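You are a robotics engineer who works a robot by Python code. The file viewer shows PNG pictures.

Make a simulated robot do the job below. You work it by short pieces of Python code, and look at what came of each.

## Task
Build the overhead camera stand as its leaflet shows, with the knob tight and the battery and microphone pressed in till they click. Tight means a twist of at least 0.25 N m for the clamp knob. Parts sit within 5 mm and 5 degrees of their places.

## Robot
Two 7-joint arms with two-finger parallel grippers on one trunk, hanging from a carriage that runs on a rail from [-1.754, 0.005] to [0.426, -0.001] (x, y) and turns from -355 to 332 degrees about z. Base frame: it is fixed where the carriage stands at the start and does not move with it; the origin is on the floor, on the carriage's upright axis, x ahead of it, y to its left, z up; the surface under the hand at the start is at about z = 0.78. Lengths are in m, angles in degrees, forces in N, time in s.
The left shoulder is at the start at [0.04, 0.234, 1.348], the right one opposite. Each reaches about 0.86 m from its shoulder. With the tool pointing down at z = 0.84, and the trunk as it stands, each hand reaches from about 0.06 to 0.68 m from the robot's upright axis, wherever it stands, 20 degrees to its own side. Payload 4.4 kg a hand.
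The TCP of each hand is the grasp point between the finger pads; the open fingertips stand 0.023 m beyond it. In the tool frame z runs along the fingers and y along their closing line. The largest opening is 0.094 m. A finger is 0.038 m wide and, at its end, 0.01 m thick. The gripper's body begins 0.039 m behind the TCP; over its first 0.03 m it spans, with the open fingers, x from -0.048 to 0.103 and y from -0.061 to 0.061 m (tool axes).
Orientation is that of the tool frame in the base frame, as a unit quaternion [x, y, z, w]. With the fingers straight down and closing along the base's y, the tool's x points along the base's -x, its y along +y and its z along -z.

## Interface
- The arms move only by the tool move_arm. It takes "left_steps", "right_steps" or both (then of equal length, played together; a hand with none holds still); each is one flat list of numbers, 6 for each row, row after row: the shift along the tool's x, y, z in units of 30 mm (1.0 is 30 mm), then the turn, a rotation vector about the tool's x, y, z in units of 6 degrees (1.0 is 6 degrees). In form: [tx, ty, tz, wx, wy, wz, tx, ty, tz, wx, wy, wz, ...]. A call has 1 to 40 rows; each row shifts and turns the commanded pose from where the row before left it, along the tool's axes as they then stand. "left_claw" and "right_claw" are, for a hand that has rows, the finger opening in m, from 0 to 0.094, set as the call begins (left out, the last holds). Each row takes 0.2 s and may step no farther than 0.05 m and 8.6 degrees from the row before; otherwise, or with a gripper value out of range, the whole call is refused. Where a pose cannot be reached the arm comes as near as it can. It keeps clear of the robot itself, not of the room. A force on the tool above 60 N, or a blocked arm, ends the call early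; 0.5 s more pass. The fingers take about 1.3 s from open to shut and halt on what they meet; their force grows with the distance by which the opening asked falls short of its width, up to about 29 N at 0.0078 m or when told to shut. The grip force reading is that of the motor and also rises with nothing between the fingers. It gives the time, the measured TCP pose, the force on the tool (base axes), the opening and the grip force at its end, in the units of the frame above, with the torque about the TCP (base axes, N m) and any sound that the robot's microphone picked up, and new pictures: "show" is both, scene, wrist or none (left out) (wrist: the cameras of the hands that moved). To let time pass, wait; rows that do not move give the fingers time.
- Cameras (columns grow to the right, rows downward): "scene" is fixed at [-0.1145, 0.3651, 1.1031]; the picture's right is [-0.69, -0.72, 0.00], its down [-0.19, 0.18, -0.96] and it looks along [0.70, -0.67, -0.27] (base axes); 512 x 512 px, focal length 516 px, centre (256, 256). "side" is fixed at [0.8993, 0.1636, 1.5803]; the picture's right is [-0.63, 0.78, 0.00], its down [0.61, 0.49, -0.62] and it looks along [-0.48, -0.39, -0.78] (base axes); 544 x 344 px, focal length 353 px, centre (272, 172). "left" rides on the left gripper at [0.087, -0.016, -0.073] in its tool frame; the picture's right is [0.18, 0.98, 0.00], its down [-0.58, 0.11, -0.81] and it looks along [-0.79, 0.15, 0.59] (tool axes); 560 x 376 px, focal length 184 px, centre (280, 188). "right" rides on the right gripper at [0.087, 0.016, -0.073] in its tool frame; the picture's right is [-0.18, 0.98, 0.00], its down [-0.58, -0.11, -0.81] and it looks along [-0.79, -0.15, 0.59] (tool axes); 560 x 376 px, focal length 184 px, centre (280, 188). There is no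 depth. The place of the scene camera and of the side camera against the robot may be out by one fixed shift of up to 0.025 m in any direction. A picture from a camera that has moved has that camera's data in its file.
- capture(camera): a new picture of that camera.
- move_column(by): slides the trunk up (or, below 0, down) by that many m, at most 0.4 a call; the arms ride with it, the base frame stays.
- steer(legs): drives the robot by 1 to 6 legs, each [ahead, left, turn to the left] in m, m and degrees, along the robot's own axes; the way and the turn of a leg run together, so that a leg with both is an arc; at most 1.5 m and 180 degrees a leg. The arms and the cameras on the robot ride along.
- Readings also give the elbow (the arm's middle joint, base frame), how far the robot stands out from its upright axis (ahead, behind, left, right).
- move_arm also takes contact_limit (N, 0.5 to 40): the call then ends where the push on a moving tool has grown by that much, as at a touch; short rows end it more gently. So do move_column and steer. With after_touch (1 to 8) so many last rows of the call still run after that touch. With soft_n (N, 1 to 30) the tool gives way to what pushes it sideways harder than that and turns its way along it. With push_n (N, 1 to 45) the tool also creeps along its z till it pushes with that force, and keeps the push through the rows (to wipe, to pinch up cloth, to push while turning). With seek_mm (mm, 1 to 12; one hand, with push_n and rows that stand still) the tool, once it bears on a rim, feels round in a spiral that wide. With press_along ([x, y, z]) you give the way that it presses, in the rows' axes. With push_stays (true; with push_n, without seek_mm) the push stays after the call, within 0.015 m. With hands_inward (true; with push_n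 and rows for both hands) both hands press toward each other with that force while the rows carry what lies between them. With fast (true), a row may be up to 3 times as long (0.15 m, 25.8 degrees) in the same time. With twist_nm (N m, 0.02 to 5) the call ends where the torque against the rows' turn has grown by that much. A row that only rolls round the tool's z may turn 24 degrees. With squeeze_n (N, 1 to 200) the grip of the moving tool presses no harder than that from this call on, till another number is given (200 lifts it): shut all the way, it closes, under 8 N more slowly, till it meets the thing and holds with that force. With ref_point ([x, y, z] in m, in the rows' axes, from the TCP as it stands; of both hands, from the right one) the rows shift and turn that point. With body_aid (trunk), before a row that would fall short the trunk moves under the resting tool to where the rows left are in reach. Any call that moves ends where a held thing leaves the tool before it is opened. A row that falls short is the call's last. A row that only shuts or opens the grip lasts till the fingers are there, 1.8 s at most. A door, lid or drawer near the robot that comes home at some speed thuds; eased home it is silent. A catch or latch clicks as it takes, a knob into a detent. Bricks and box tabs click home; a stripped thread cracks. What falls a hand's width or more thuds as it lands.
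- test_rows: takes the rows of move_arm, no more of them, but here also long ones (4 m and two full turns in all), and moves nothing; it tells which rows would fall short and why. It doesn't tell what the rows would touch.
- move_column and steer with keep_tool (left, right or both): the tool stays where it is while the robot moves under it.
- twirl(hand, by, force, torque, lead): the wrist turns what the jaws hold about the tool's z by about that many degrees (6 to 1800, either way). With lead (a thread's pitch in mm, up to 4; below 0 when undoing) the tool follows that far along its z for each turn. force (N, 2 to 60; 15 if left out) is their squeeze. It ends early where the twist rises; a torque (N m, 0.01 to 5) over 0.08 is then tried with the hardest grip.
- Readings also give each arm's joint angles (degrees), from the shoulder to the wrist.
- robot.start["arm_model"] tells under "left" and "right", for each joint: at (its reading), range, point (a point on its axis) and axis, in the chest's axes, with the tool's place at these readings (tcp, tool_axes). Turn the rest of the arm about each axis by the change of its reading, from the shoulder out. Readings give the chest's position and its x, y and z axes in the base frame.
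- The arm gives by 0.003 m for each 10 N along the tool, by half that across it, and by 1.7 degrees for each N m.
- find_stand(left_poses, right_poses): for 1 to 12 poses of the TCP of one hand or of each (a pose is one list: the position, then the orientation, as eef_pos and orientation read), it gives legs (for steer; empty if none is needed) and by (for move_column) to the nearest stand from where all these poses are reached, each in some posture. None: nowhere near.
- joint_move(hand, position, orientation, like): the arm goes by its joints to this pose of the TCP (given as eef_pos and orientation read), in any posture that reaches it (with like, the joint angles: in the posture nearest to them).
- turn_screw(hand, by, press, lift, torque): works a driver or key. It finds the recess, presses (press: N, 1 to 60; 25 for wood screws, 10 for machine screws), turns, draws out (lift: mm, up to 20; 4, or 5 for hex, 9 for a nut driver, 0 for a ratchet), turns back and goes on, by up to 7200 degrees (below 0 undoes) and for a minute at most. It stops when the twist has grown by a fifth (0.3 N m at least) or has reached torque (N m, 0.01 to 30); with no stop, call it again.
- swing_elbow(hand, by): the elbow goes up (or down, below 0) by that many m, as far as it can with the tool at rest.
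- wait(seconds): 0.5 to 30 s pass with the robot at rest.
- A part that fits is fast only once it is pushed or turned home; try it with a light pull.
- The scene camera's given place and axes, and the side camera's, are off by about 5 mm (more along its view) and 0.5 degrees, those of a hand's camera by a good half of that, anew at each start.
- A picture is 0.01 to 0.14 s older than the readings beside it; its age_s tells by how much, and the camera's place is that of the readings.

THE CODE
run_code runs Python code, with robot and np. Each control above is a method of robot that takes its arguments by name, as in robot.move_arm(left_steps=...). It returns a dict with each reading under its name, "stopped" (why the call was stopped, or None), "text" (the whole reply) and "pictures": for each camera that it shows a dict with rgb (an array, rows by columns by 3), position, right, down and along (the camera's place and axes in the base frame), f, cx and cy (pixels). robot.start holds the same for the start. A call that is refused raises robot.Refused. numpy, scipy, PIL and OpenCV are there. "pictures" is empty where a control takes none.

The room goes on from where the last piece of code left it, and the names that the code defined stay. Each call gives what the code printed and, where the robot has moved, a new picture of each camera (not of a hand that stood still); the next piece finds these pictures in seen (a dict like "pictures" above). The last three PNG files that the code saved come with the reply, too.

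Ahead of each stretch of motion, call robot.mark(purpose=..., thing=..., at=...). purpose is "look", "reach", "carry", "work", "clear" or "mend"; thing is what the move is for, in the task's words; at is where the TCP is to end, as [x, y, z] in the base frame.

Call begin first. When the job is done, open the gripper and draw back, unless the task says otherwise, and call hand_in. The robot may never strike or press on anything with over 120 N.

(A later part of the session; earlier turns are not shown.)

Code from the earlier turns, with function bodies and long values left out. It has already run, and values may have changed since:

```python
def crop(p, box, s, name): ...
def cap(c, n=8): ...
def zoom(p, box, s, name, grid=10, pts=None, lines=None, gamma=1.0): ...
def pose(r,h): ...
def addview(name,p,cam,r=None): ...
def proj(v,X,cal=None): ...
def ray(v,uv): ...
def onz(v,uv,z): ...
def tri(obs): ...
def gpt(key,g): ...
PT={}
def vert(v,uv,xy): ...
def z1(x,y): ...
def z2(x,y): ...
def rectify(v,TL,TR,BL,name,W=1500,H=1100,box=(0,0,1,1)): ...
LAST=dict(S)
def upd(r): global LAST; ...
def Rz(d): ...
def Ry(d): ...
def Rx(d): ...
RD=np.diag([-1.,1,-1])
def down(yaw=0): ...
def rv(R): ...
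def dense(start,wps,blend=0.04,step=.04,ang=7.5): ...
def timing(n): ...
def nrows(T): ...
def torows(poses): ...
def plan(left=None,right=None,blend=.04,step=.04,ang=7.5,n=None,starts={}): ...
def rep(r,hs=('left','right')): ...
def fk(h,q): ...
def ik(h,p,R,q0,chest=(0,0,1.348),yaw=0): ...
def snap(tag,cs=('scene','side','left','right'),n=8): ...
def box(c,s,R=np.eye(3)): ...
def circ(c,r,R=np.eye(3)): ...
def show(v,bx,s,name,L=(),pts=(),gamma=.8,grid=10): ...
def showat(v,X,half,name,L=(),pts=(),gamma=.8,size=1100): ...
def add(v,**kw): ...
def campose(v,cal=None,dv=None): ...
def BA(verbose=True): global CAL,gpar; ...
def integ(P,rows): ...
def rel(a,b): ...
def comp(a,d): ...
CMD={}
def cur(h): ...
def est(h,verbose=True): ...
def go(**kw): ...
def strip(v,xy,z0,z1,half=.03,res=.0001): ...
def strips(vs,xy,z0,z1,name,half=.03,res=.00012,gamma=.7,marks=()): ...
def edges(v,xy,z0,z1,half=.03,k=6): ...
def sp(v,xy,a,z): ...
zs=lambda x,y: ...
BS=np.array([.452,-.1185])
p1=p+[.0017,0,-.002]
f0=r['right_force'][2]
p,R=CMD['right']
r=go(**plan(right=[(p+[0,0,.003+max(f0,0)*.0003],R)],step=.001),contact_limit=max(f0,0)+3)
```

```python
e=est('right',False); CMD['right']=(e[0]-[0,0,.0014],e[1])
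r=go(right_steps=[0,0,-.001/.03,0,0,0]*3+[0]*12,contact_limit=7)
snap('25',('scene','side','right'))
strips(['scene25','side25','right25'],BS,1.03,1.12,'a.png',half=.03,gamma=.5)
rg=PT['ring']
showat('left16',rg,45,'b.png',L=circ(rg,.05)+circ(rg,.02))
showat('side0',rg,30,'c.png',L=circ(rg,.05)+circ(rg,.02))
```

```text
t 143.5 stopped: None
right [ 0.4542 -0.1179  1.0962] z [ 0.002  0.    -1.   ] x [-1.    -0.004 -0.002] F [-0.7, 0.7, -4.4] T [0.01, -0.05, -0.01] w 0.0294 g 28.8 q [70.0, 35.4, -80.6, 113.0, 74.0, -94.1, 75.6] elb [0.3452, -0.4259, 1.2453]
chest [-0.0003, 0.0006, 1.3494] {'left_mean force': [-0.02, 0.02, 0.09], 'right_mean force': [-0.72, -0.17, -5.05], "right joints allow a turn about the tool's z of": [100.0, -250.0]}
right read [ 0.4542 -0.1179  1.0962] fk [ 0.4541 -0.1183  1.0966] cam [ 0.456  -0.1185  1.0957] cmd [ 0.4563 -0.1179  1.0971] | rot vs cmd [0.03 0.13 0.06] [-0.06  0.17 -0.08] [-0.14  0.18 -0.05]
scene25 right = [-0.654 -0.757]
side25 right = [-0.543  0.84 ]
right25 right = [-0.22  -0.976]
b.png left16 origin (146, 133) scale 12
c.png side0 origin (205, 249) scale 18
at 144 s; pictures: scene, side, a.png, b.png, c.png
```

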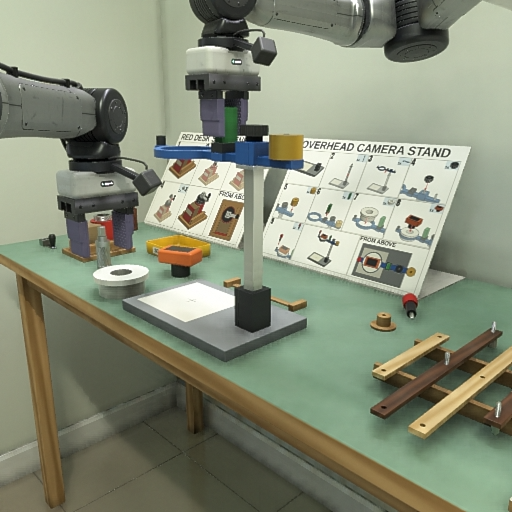

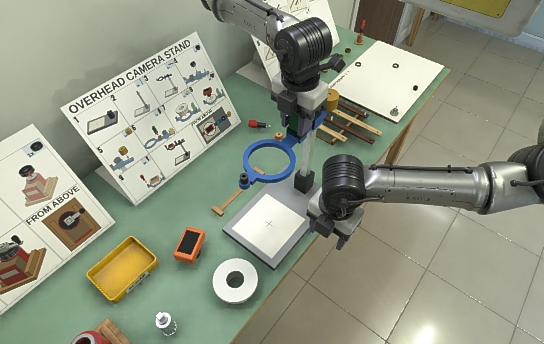

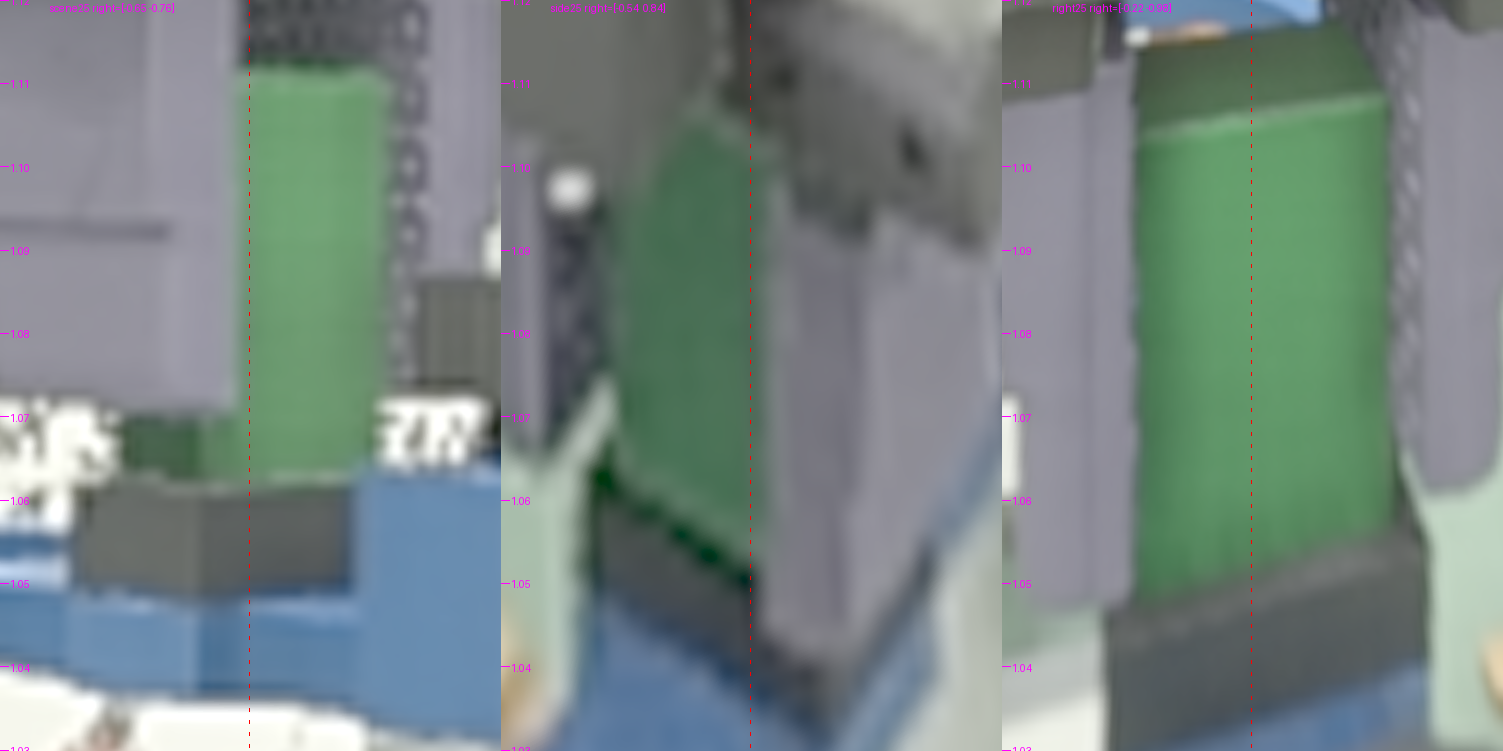

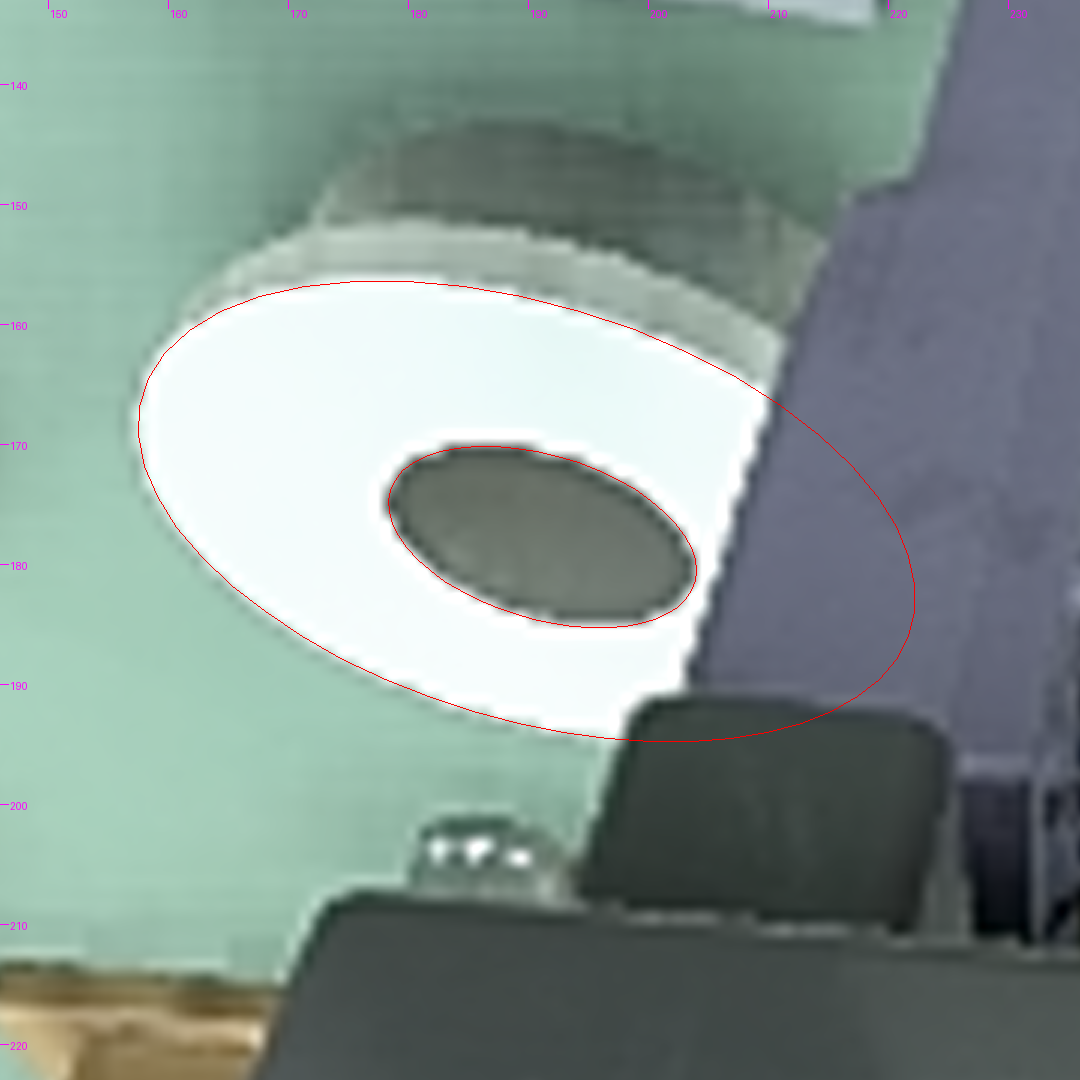

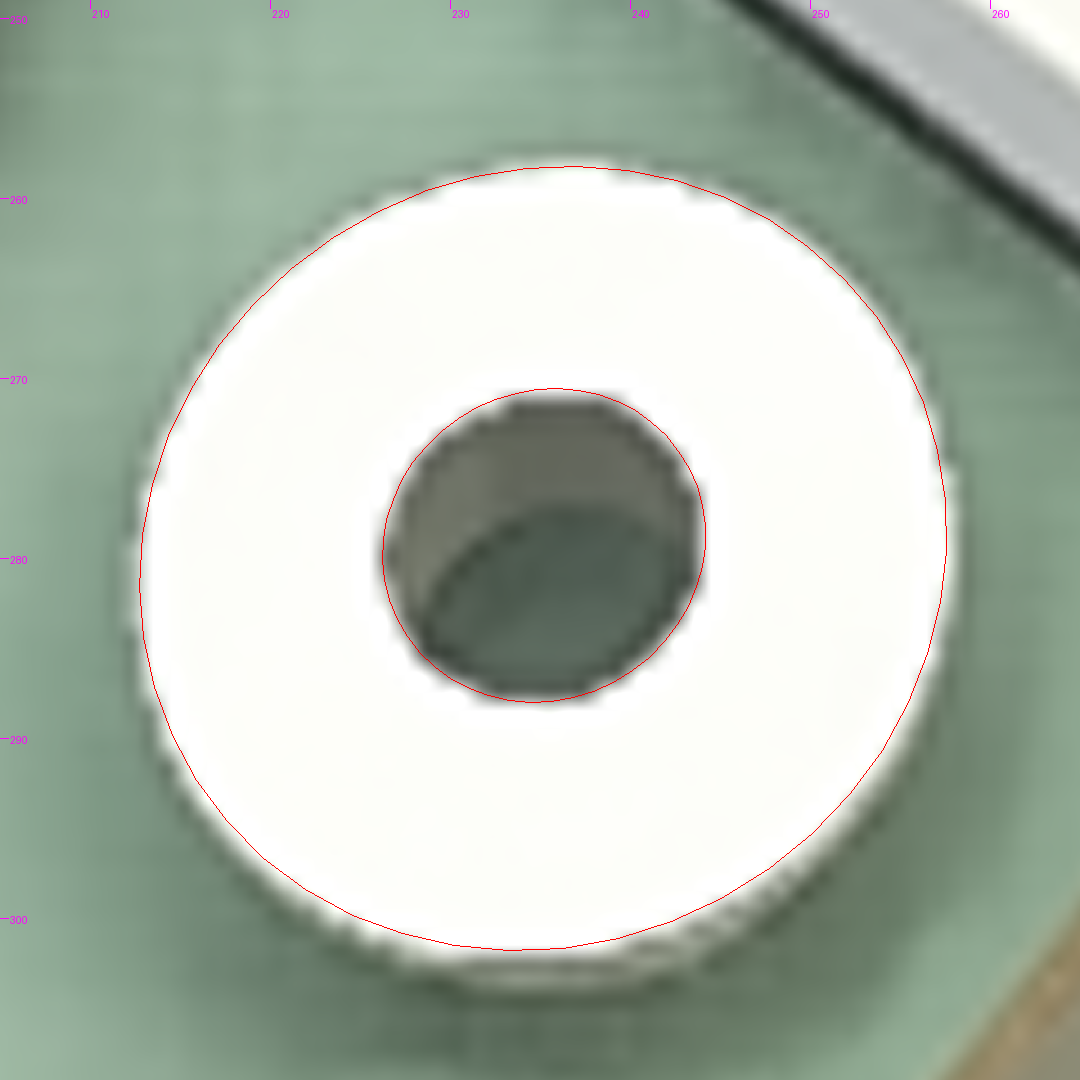

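```python
p,R=CMD['right']
robot.mark(purpose='clear',thing='battery',at=[.50,-.275,.96])
r=go(right_steps=[0]*6,right_claw=0.072)
CMD['right']=est('right',False); p,R=CMD['right']
k=plan(right=[((p[0],p[1],1.15),RD),((.485,-.27,1.14),down(10)),((.50,-.275,.96),down(22))],blend=.02)
t=robot.test_rows(**k)['text']; print(t)
if 'every row is in reach' in t:
    r=go(**k)
snap('26',('scene','side','right'))
def onx(v,uv,x):
    c,d=ray(v,uv); return c+d*(x-c[0])/d[0]
print([onx('side26',u,.09) for u in[(500,35),(420,5),(520,30)]])
print(tri(dict(side26=(505,36),left14=(62,340))))
for dx in(.18,.22):
    q=np.array(LAST['left_joint angles'])
    for nm,p,R in [('ring',(.713,-.054,.832),RD),('ringup',(.70,-.03,1.12),RD),('ringpl',(.55,-.09,1.075),RD)]:
        q,e,el=ik('left',p,R,q,(dx,0,1.35)); print(dx,nm,q.round(0),round(e,1),el)
    q=np.array(LAST['right_joint angles'])
    for nm,p,R in [('cam',(.718,-.22,.835),down(22)),('campl',(.55,-.118,1.11),RD),('mic',(.289,-.388,.806),down(-57))]:
        q,e,el=ik('right',p,R,q,(dx,0,1.35)); print(dx,nm,q.round(0),round(e,1),el)
show('side26',(380,0,544,100),7,'a.png')
```

```text
t 145.1 stopped: None
right [ 0.4542 -0.1177  1.0962] z [ 0.002 -0.002 -1.   ] x [-1.    -0.004 -0.002] F [0.5, 0.7, -0.5] T [-0.02, 0.02, 0.01] w 0.0724 g 0.1 q [70.0, 35.3, -80.6, 113.1, 74.0, -94.1, 75.6] elb [0.3452, -0.4259, 1.2453]
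chest [0.0001, 0.0005, 1.3494] {'left_mean force': [0.01, -0.05, 0.18], 'right_mean force': [-0.06, 0.03, -0.11], "right joints allow a turn about the tool's z of": [100.0, -250.0]}
right read [ 0.4542 -0.1177  1.0962] fk [ 0.4539 -0.1174  1.097 ] cam [ 0.456  -0.1184  1.0957] cmd [ 0.4563 -0.1179  1.0971] | rot vs cmd [-0.09  0.13  0.06] [-0.01  0.13  0.11] [-0.14  0.15 -0.05]
every row is in reach
t 148.0 stopped: None
right [ 0.5003 -0.2774  0.9608] z [ 0.001  0.004 -1.   ] x [-0.929 -0.371 -0.003] F [-1.0, 0.4, -0.3] T [0.01, -0.02, -0.01] w 0.0724 g 0.0 q [59.6, 48.7, -83.9, 96.1, 68.1, -75.3, 27.4] elb [0.2754, -0.4992, 1.2134]
chest [0.0011, -0.0009, 1.3499] {"right joints allow a turn about the tool's z of": [150.0, -200.0]}
right read [ 0.5003 -0.2774  0.9608] fk [ 0.502  -0.2785  0.9622] cam [ 0.5026 -0.2758  0.9617] cmd [ 0.5   -0.275  0.96 ] | rot vs cmd [ 0.25 -0.07 -0.21] [ 0.25 -0.11 -0.29] [ 0.15 -0.1  -0.24]
[array([0.09  , 0.1184, 1.1957]), array([ 0.09  , -0.0565,  1.2027]), array([0.09  , 0.146 , 1.2165])]
(array([0.1066, 0.1342, 1.198 ]), array([1.2, 4.2, 1.7, 2.6]))
0.18 ring [ 51.  -5. -81.  44.  53. -71.  52.] 0.0 [0.5092 0.169  1.1191]
0.18 ringup [ 80.  11. -87.  87.  80. -90.  75.] 0.0 [0.5877 0.2771 1.2856]
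0.18 ringpl [ 79.   5. -97. 105.  77. -85. 102.] 0.0 [0.5876 0.2329 1.2721]
0.18 cam [ 53.  31. -86.  70.  64. -65.  22.] 0.0 [ 0.4892 -0.3996  1.1463]
0.18 campl [ 79.  39. -92. 129.  77. -89.  91.] 0.0 [ 0.5256 -0.4438  1.2867]
0.18 mic [ 15.  75. -96. 118.  14. -44. 138.] 0.0 [ 0.2511 -0.5872  1.2245]
0.22 ring [ 48.  -0. -82.  57.  50. -74.  60.] 0.0 [0.5405 0.2019 1.102 ]
0.22 ringup [ 79.  13. -88.  96.  80. -91.  82.] 0.0 [0.6258 0.2885 1.2833]
0.22 ringpl [ 78.   3. -99. 111.  76. -86. 109.] 0.0 [0.627  0.2261 1.2696]
0.22 cam [ 51.  35. -87.  80.  60. -66.  28.] 0.0 [ 0.511  -0.4251  1.1454]
0.22 campl [ 78.  39. -93. 136.  76. -89.  98.] 0.0 [ 0.5643 -0.4445  1.2827]
0.22 mic [  9.  75. -96. 119.   5. -43. 144.] 0.0 [ 0.2772 -0.5887  1.2259]
at 148 s; pictures: scene, right, side, a.png
```

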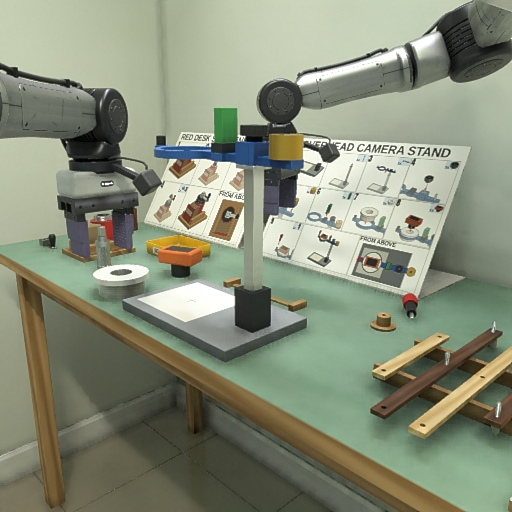

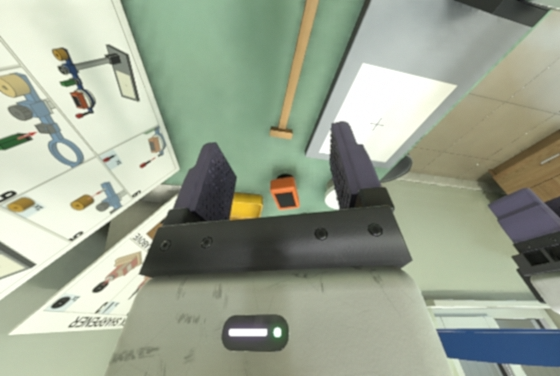

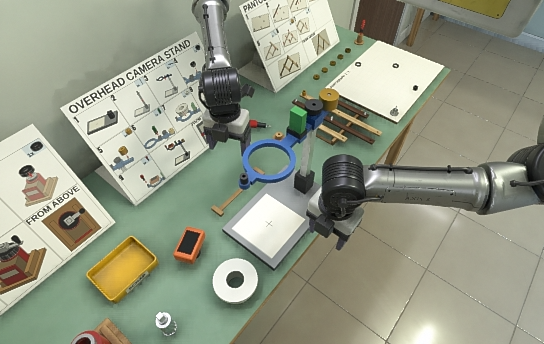

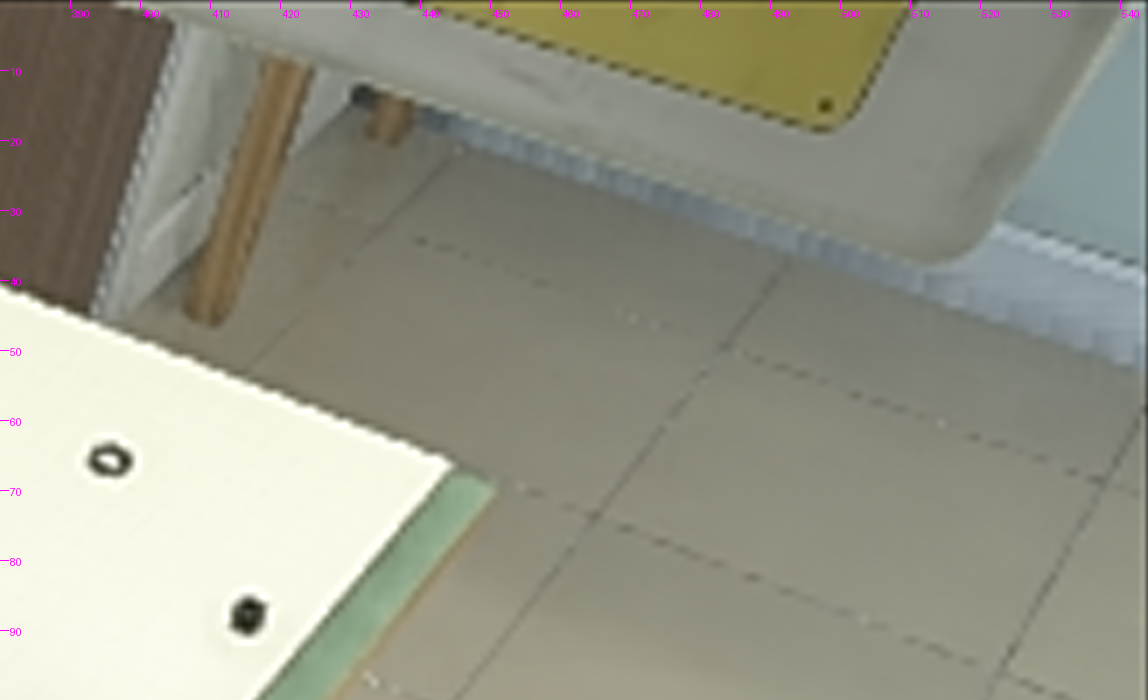

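```python
robot.mark(purpose='reach',thing='ring light',at=[.713,-.052,.832])
r=upd(robot.steer(legs=[[0.2,0,0]])); rep(r); print(r['robot x, y, heading'])
for h in('left','right'): CMD[h]=est(h)
snap('27')
show('left27',(30,0,330,200),5,'a.png',pts=list(PT.values()),L=circ(rg,.05)+circ(rg,.02))
show('right27',(180,0,480,200),5,'b.png',pts=list(PT.values()),L=circ(rg,.05)+circ(rg,.02))
strips(['scene0'],rg,.76,.85,'c.png',half=.07,marks=(.041,.05),gamma=1.5,res=.0001)
```

```text
t 149.9 stopped: None
left [0.7404 0.0404 0.9392] z [ 0.  0. -1.] x [-1.    -0.004 -0.   ] F [0.8, 0.8, 0.0] T [-0.04, 0.04, 0.0] w 0.0545 g 0.0 q [54.3, 14.7, -74.7, 76.1, 55.4, -86.2, 58.0] elb [0.5431, 0.3028, 1.1415]
right [ 0.702  -0.2773  0.9615] z [ 0.001  0.004 -1.   ] x [-0.929 -0.371 -0.003] F [0.0, -0.4, 0.3] T [-0.03, -0.01, -0.02] w 0.0724 g 0.1 q [59.6, 48.7, -83.9, 96.2, 68.1, -75.4, 27.4] elb [0.4758, -0.4952, 1.2144]
chest [0.2007, -0.0012, 1.3494] {}
[0.1986, 0.0023, 0.0]
left read [0.7404 0.0404 0.9392] fk [0.7398 0.0387 0.9401] cam [0.7386 0.0389 0.9382] cmd [0.54 0.04 0.94] | rot vs cmd [0.   0.   0.23] [ 0.06 -0.12  0.16] [-0.14 -0.18  0.12]
right read [ 0.702  -0.2773  0.9615] fk [ 0.7013 -0.2783  0.9621] cam [ 0.7018 -0.2764  0.9611] cmd [ 0.5   -0.275  0.96 ] | rot vs cmd [ 0.25 -0.07 -0.21] [ 0.23 -0.08 -0.19] [ 0.17 -0.09 -0.26]
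scene0 right = [-0.481 -0.877]
at 150 s; pictures: scene, right, left, side, a.png, b.png, c.png
```

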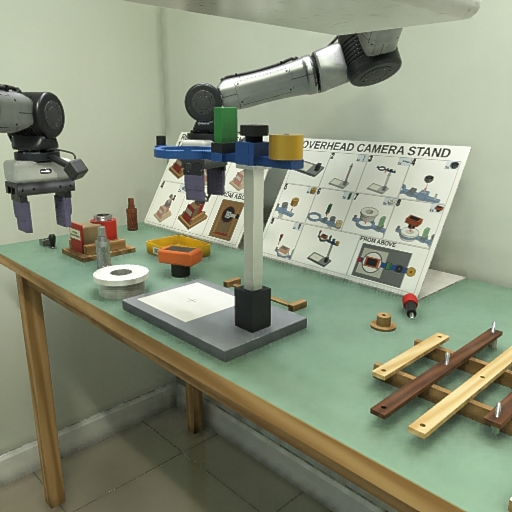

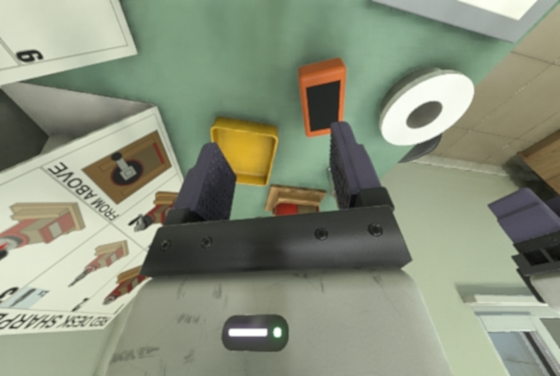

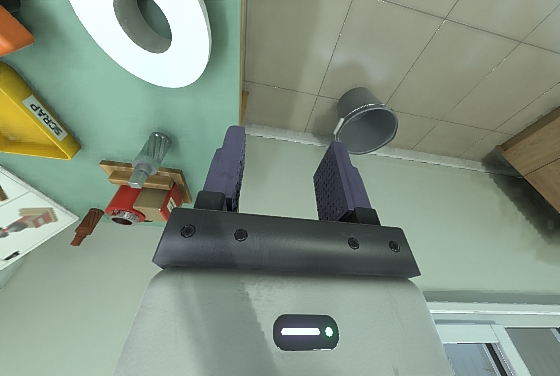

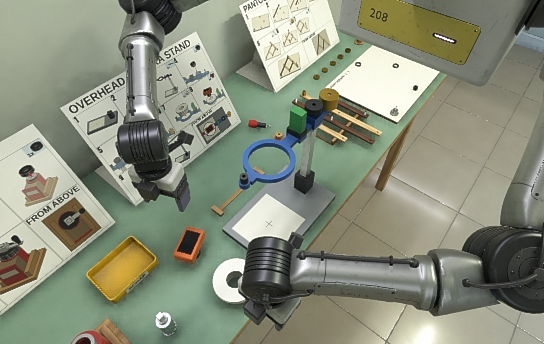

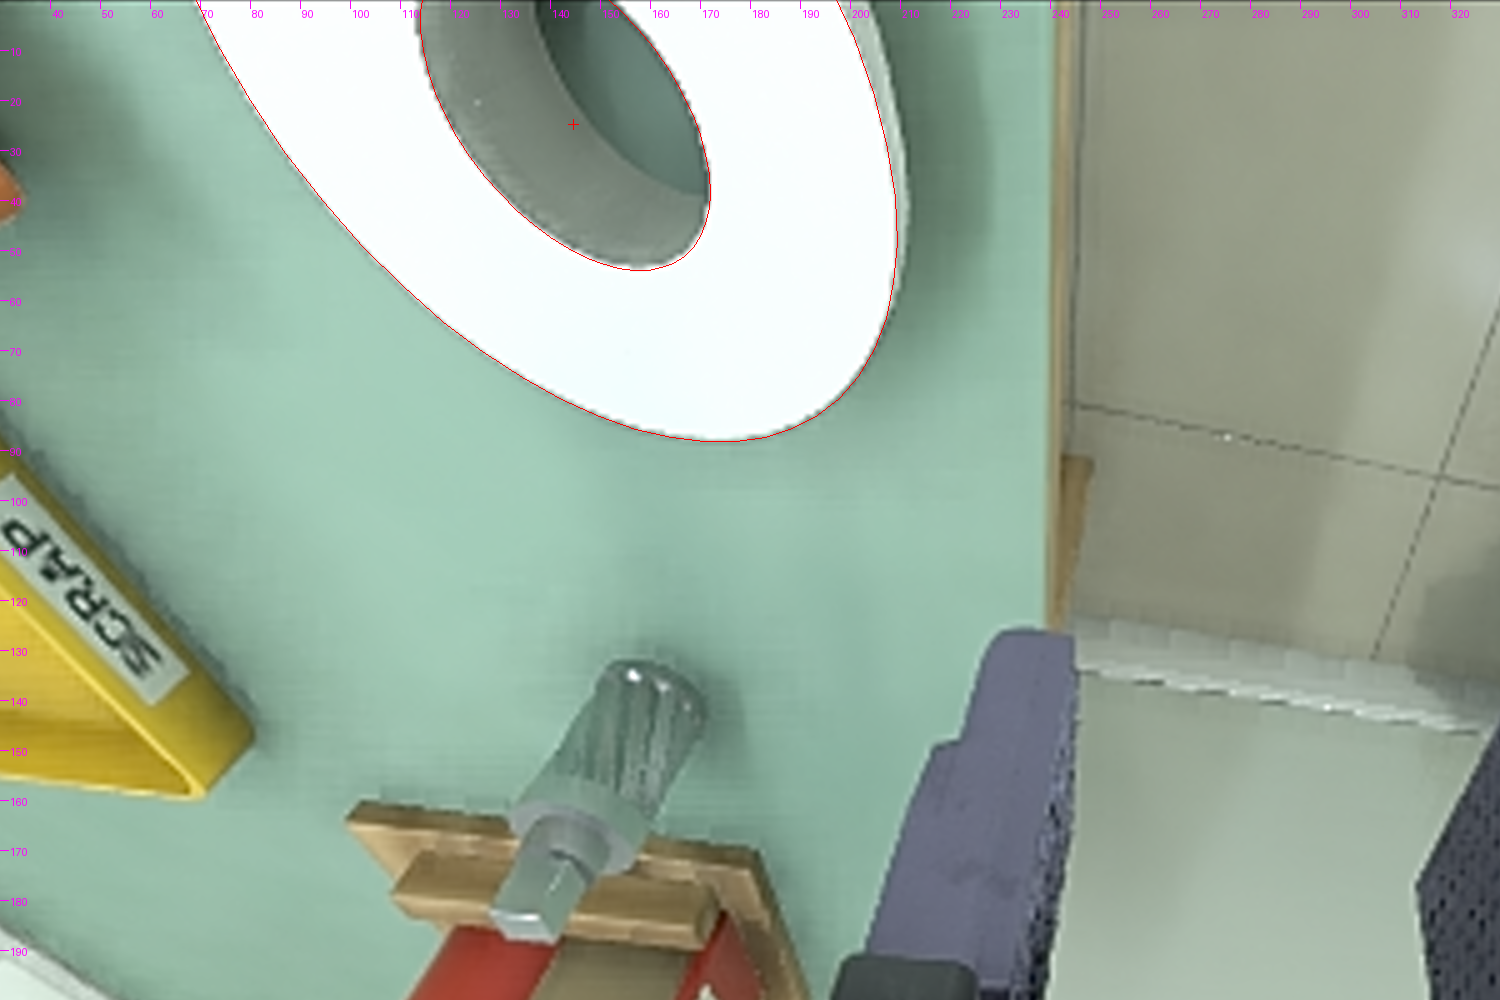

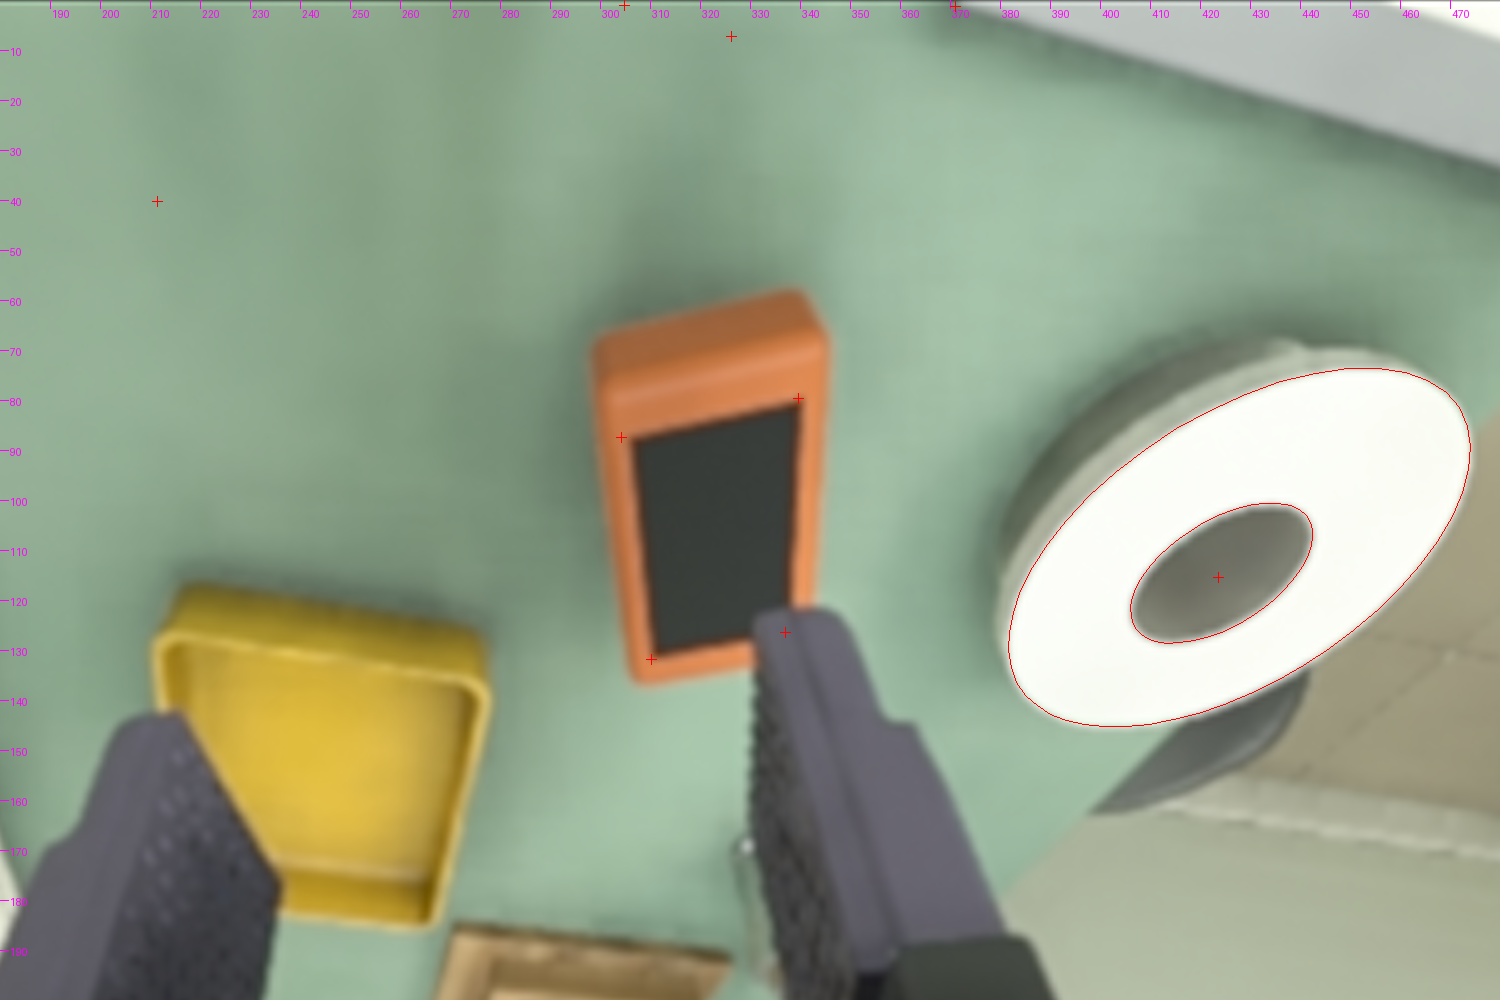

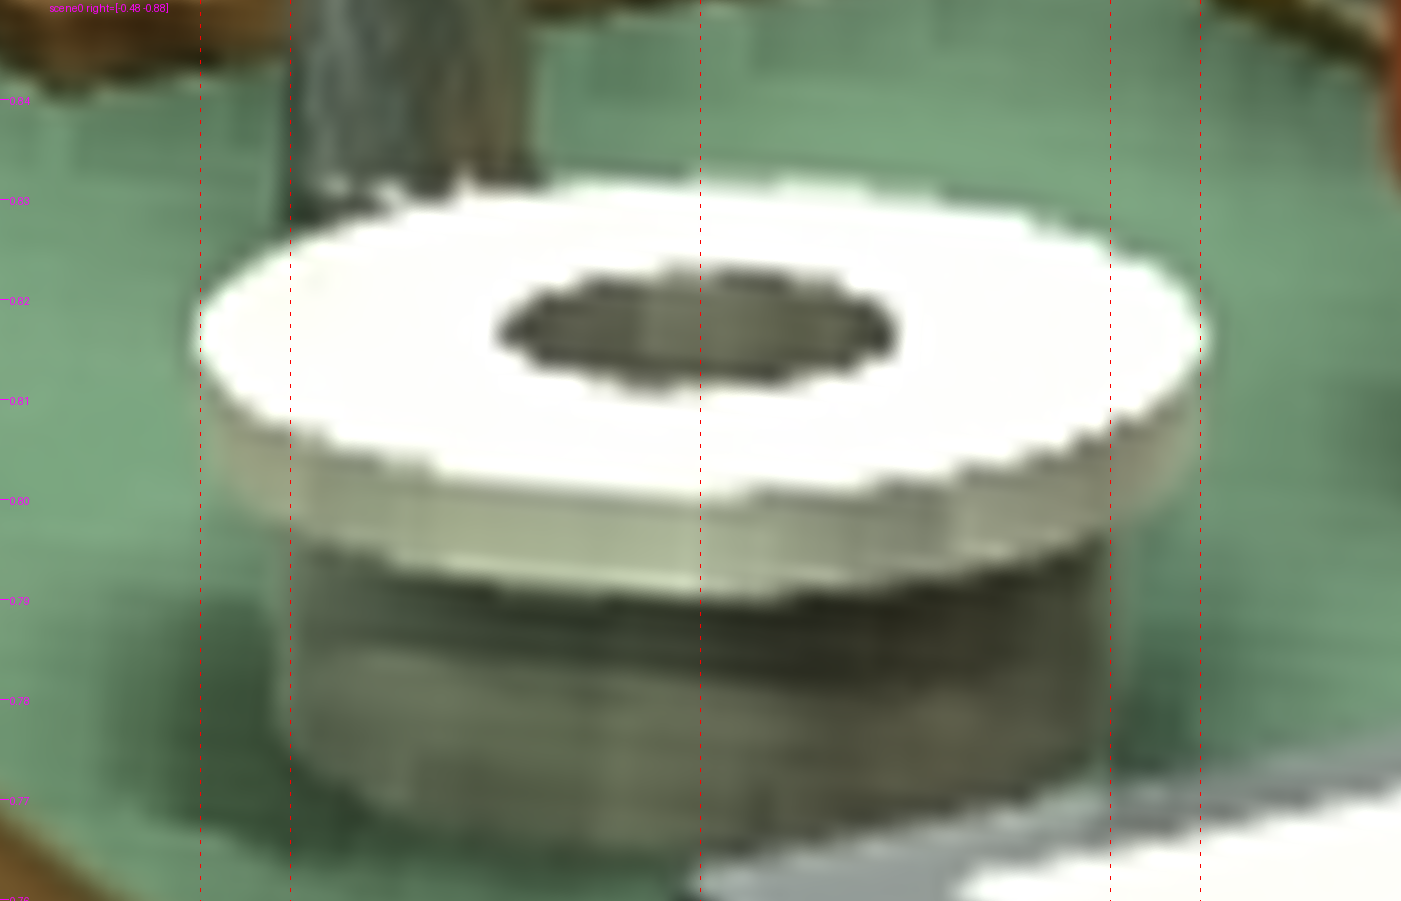

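```python
RT=Ry(-7)@RD
k=plan(left=[((.712,-.0512,.875),RT),((.712,-.0512,.847),RT)],blend=.02)
t=robot.test_rows(**k)['text']; print(t)
if 'every row is in reach' in t:
    r=go(**k,left_claw=0.050)
    snap('28')
    def fing(E,w,s): 
        return box(E[0]+E[1]@[0,s*(w/2+.005),.013],(.038,.01,.02),E[1])
    E=est('left',False); w=LAST['left_grip_width']
    L=circ(rg,.05)+circ(rg,.02)
    show('left28',(170,90,330,200),8,'a.png',L=L+fing(E,w,-1),gamma=1.2)
    showat('right28',rg,45,'b.png',L=L+fing(E,w,-1),gamma=1.0)
```

```text
every row is in reach
t 151.4 stopped: None
left [ 0.7113 -0.0516  0.8468] z [ 0.126  0.002 -0.992] x [-0.992 -0.002 -0.126] F [-0.2, 0.3, 0.8] T [0.03, -0.02, 0.0] w 0.0494 g 0.1 q [47.5, 1.1, -79.9, 61.4, 41.7, -74.0, 63.1] elb [0.5186, 0.2089, 1.0981]
chest [0.2008, -0.0014, 1.3494] {"left joints allow a turn about the tool's z of": [250.0, -130.0]}
left read [ 0.7113 -0.0516  0.8468] fk [ 0.7115 -0.0536  0.8479] cam [ 0.7102 -0.0533  0.8476] cmd [ 0.712  -0.0512  0.847 ] | rot vs cmd [ 0.11 -0.22  0.12] [ 0.12 -0.16  0.23] [-0.05 -0.25  0.09]
b.png right28 origin (379, 71) scale 12
at 151 s; pictures: scene, left, side, a.png, b.png
```

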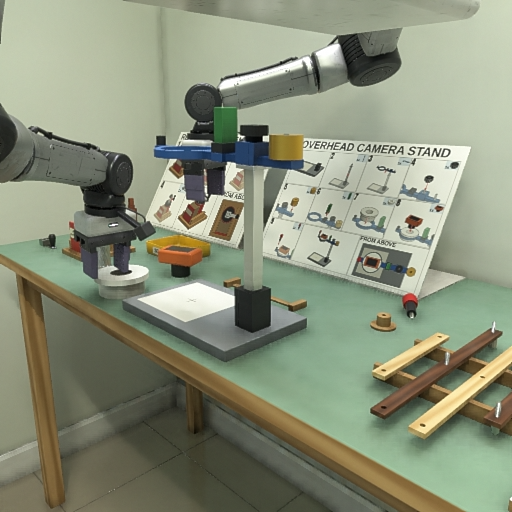

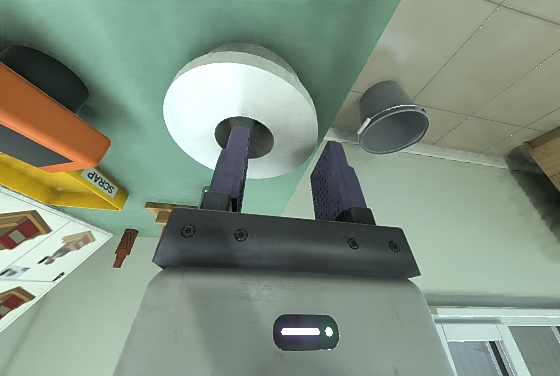

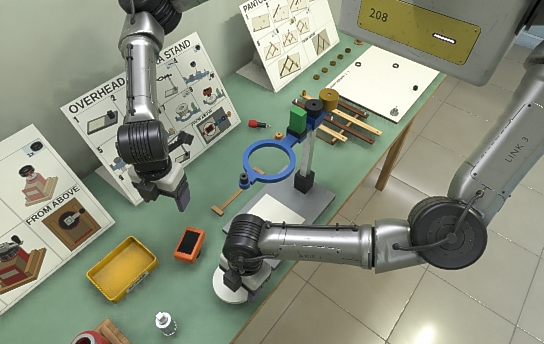

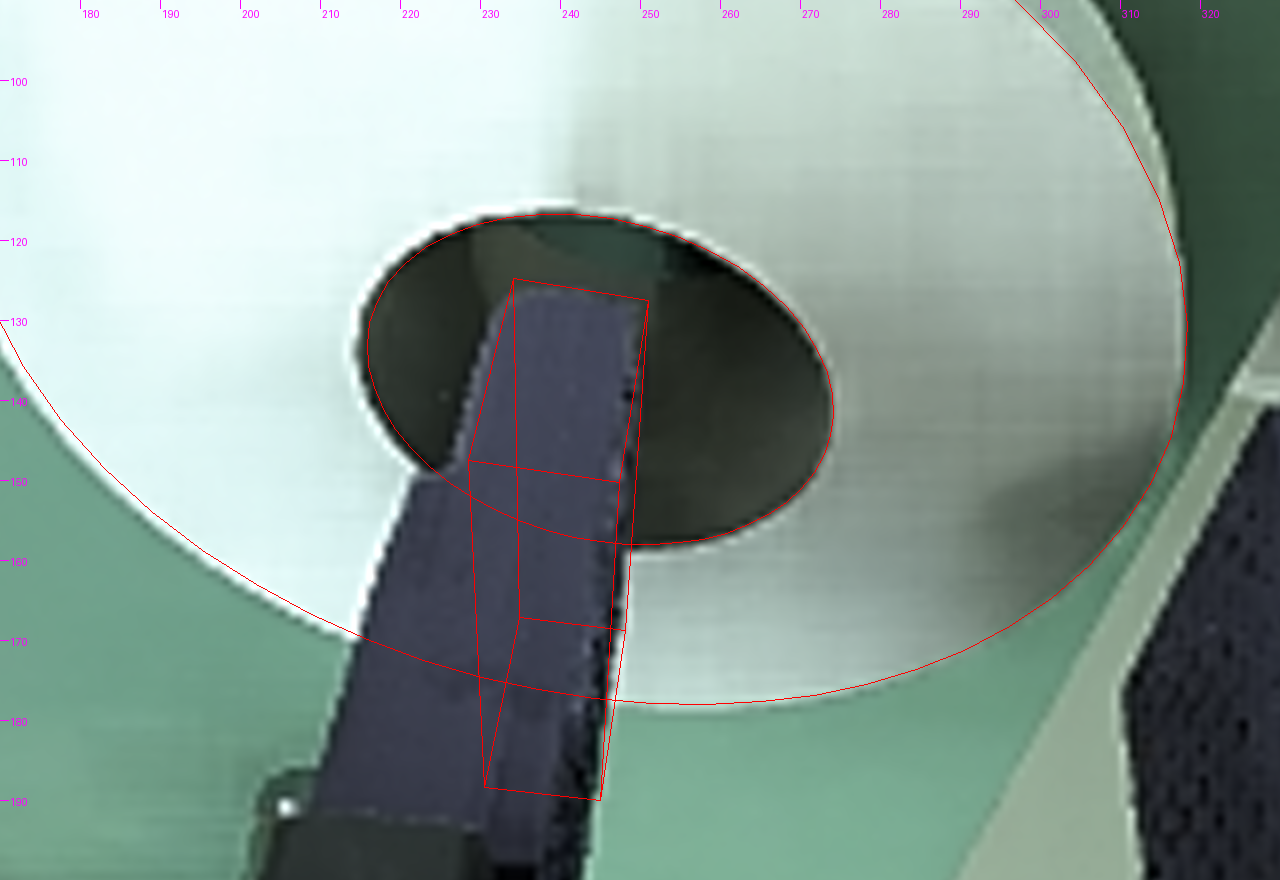

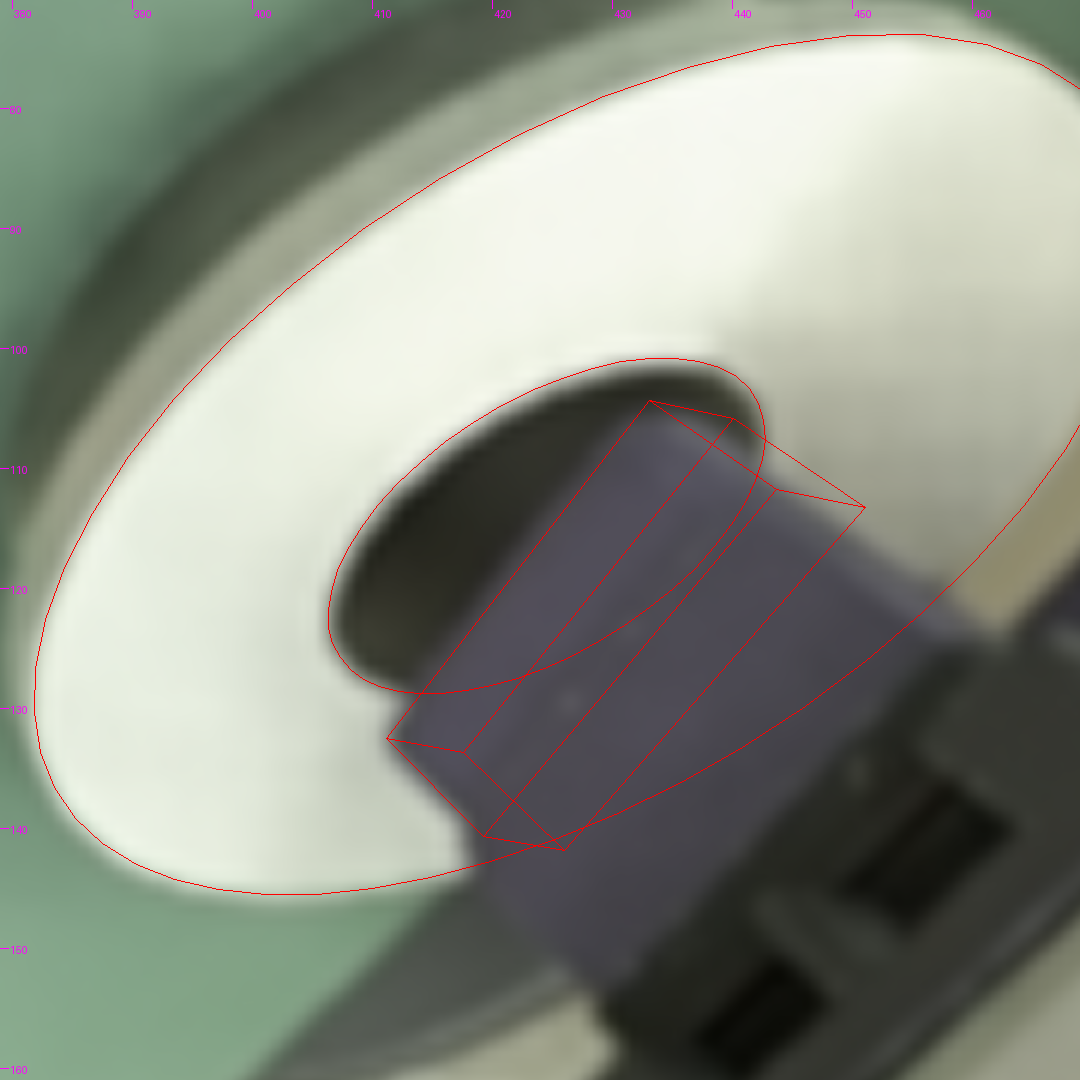

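```python
cc=np.array([.019,0,.023]); c0=CMD['left'][0]+RT@cc
def wp(d,t): R=Ry(-t)@RD; return (c0+np.array(d)/1000-R@cc,R)
W=[wp((0,1.3,-3.5),7),wp((0,1.3,-7.2),7),wp((-1.4,1.3,-7.9),7),wp((-2.7,1.3,-8.5),6.8),wp((-3.3,1.3,-9.3),5.5),wp((-3.7,1.3,-10.4),4),wp((-3.9,1.3,-12.4),2.3),wp((-3.9,1.3,-14.6),.8),wp((-3.9,1.3,-16.4),0)]
r=go(left_steps=torows([CMD['left']]+W),contact_limit=6)
snap('29')
E=est('left',False)
show('left29',(170,90,330,200),8,'a.png',L=L,gamma=1.0)
showat('right29',rg,45,'b.png',L=L,gamma=1.0)
showat('scene29',rg,45,'c.png',gamma=1.0)
```

```text
t 153.7 stopped: None
left [ 0.7112 -0.0503  0.8279] z [ 0.    -0.002 -1.   ] x [-1.    -0.004  0.   ] F [0.1, 0.3, 0.6] T [0.01, 0.01, 0.01] w 0.0494 g 0.1 q [47.7, -2.0, -79.0, 51.9, 48.9, -73.3, 56.1] elb [0.5196, 0.1875, 1.1016]
chest [0.2006, -0.0012, 1.35] {"left joints allow a turn about the tool's z of": [230.0, -130.0]}
left read [ 0.7112 -0.0503  0.8279] fk [ 0.7111 -0.0515  0.8293] cam [ 0.7101 -0.0509  0.8283] cmd [ 0.711  -0.0499  0.8285] | rot vs cmd [-0.11  0.    0.23] [-0.11 -0.01  0.22] [-0.23  0.04  0.13]
b.png right29 origin (379, 71) scale 12
c.png scene29 origin (76, 227) scale 12
at 154 s; pictures: scene, left, side, a.png, b.png, c.png
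```

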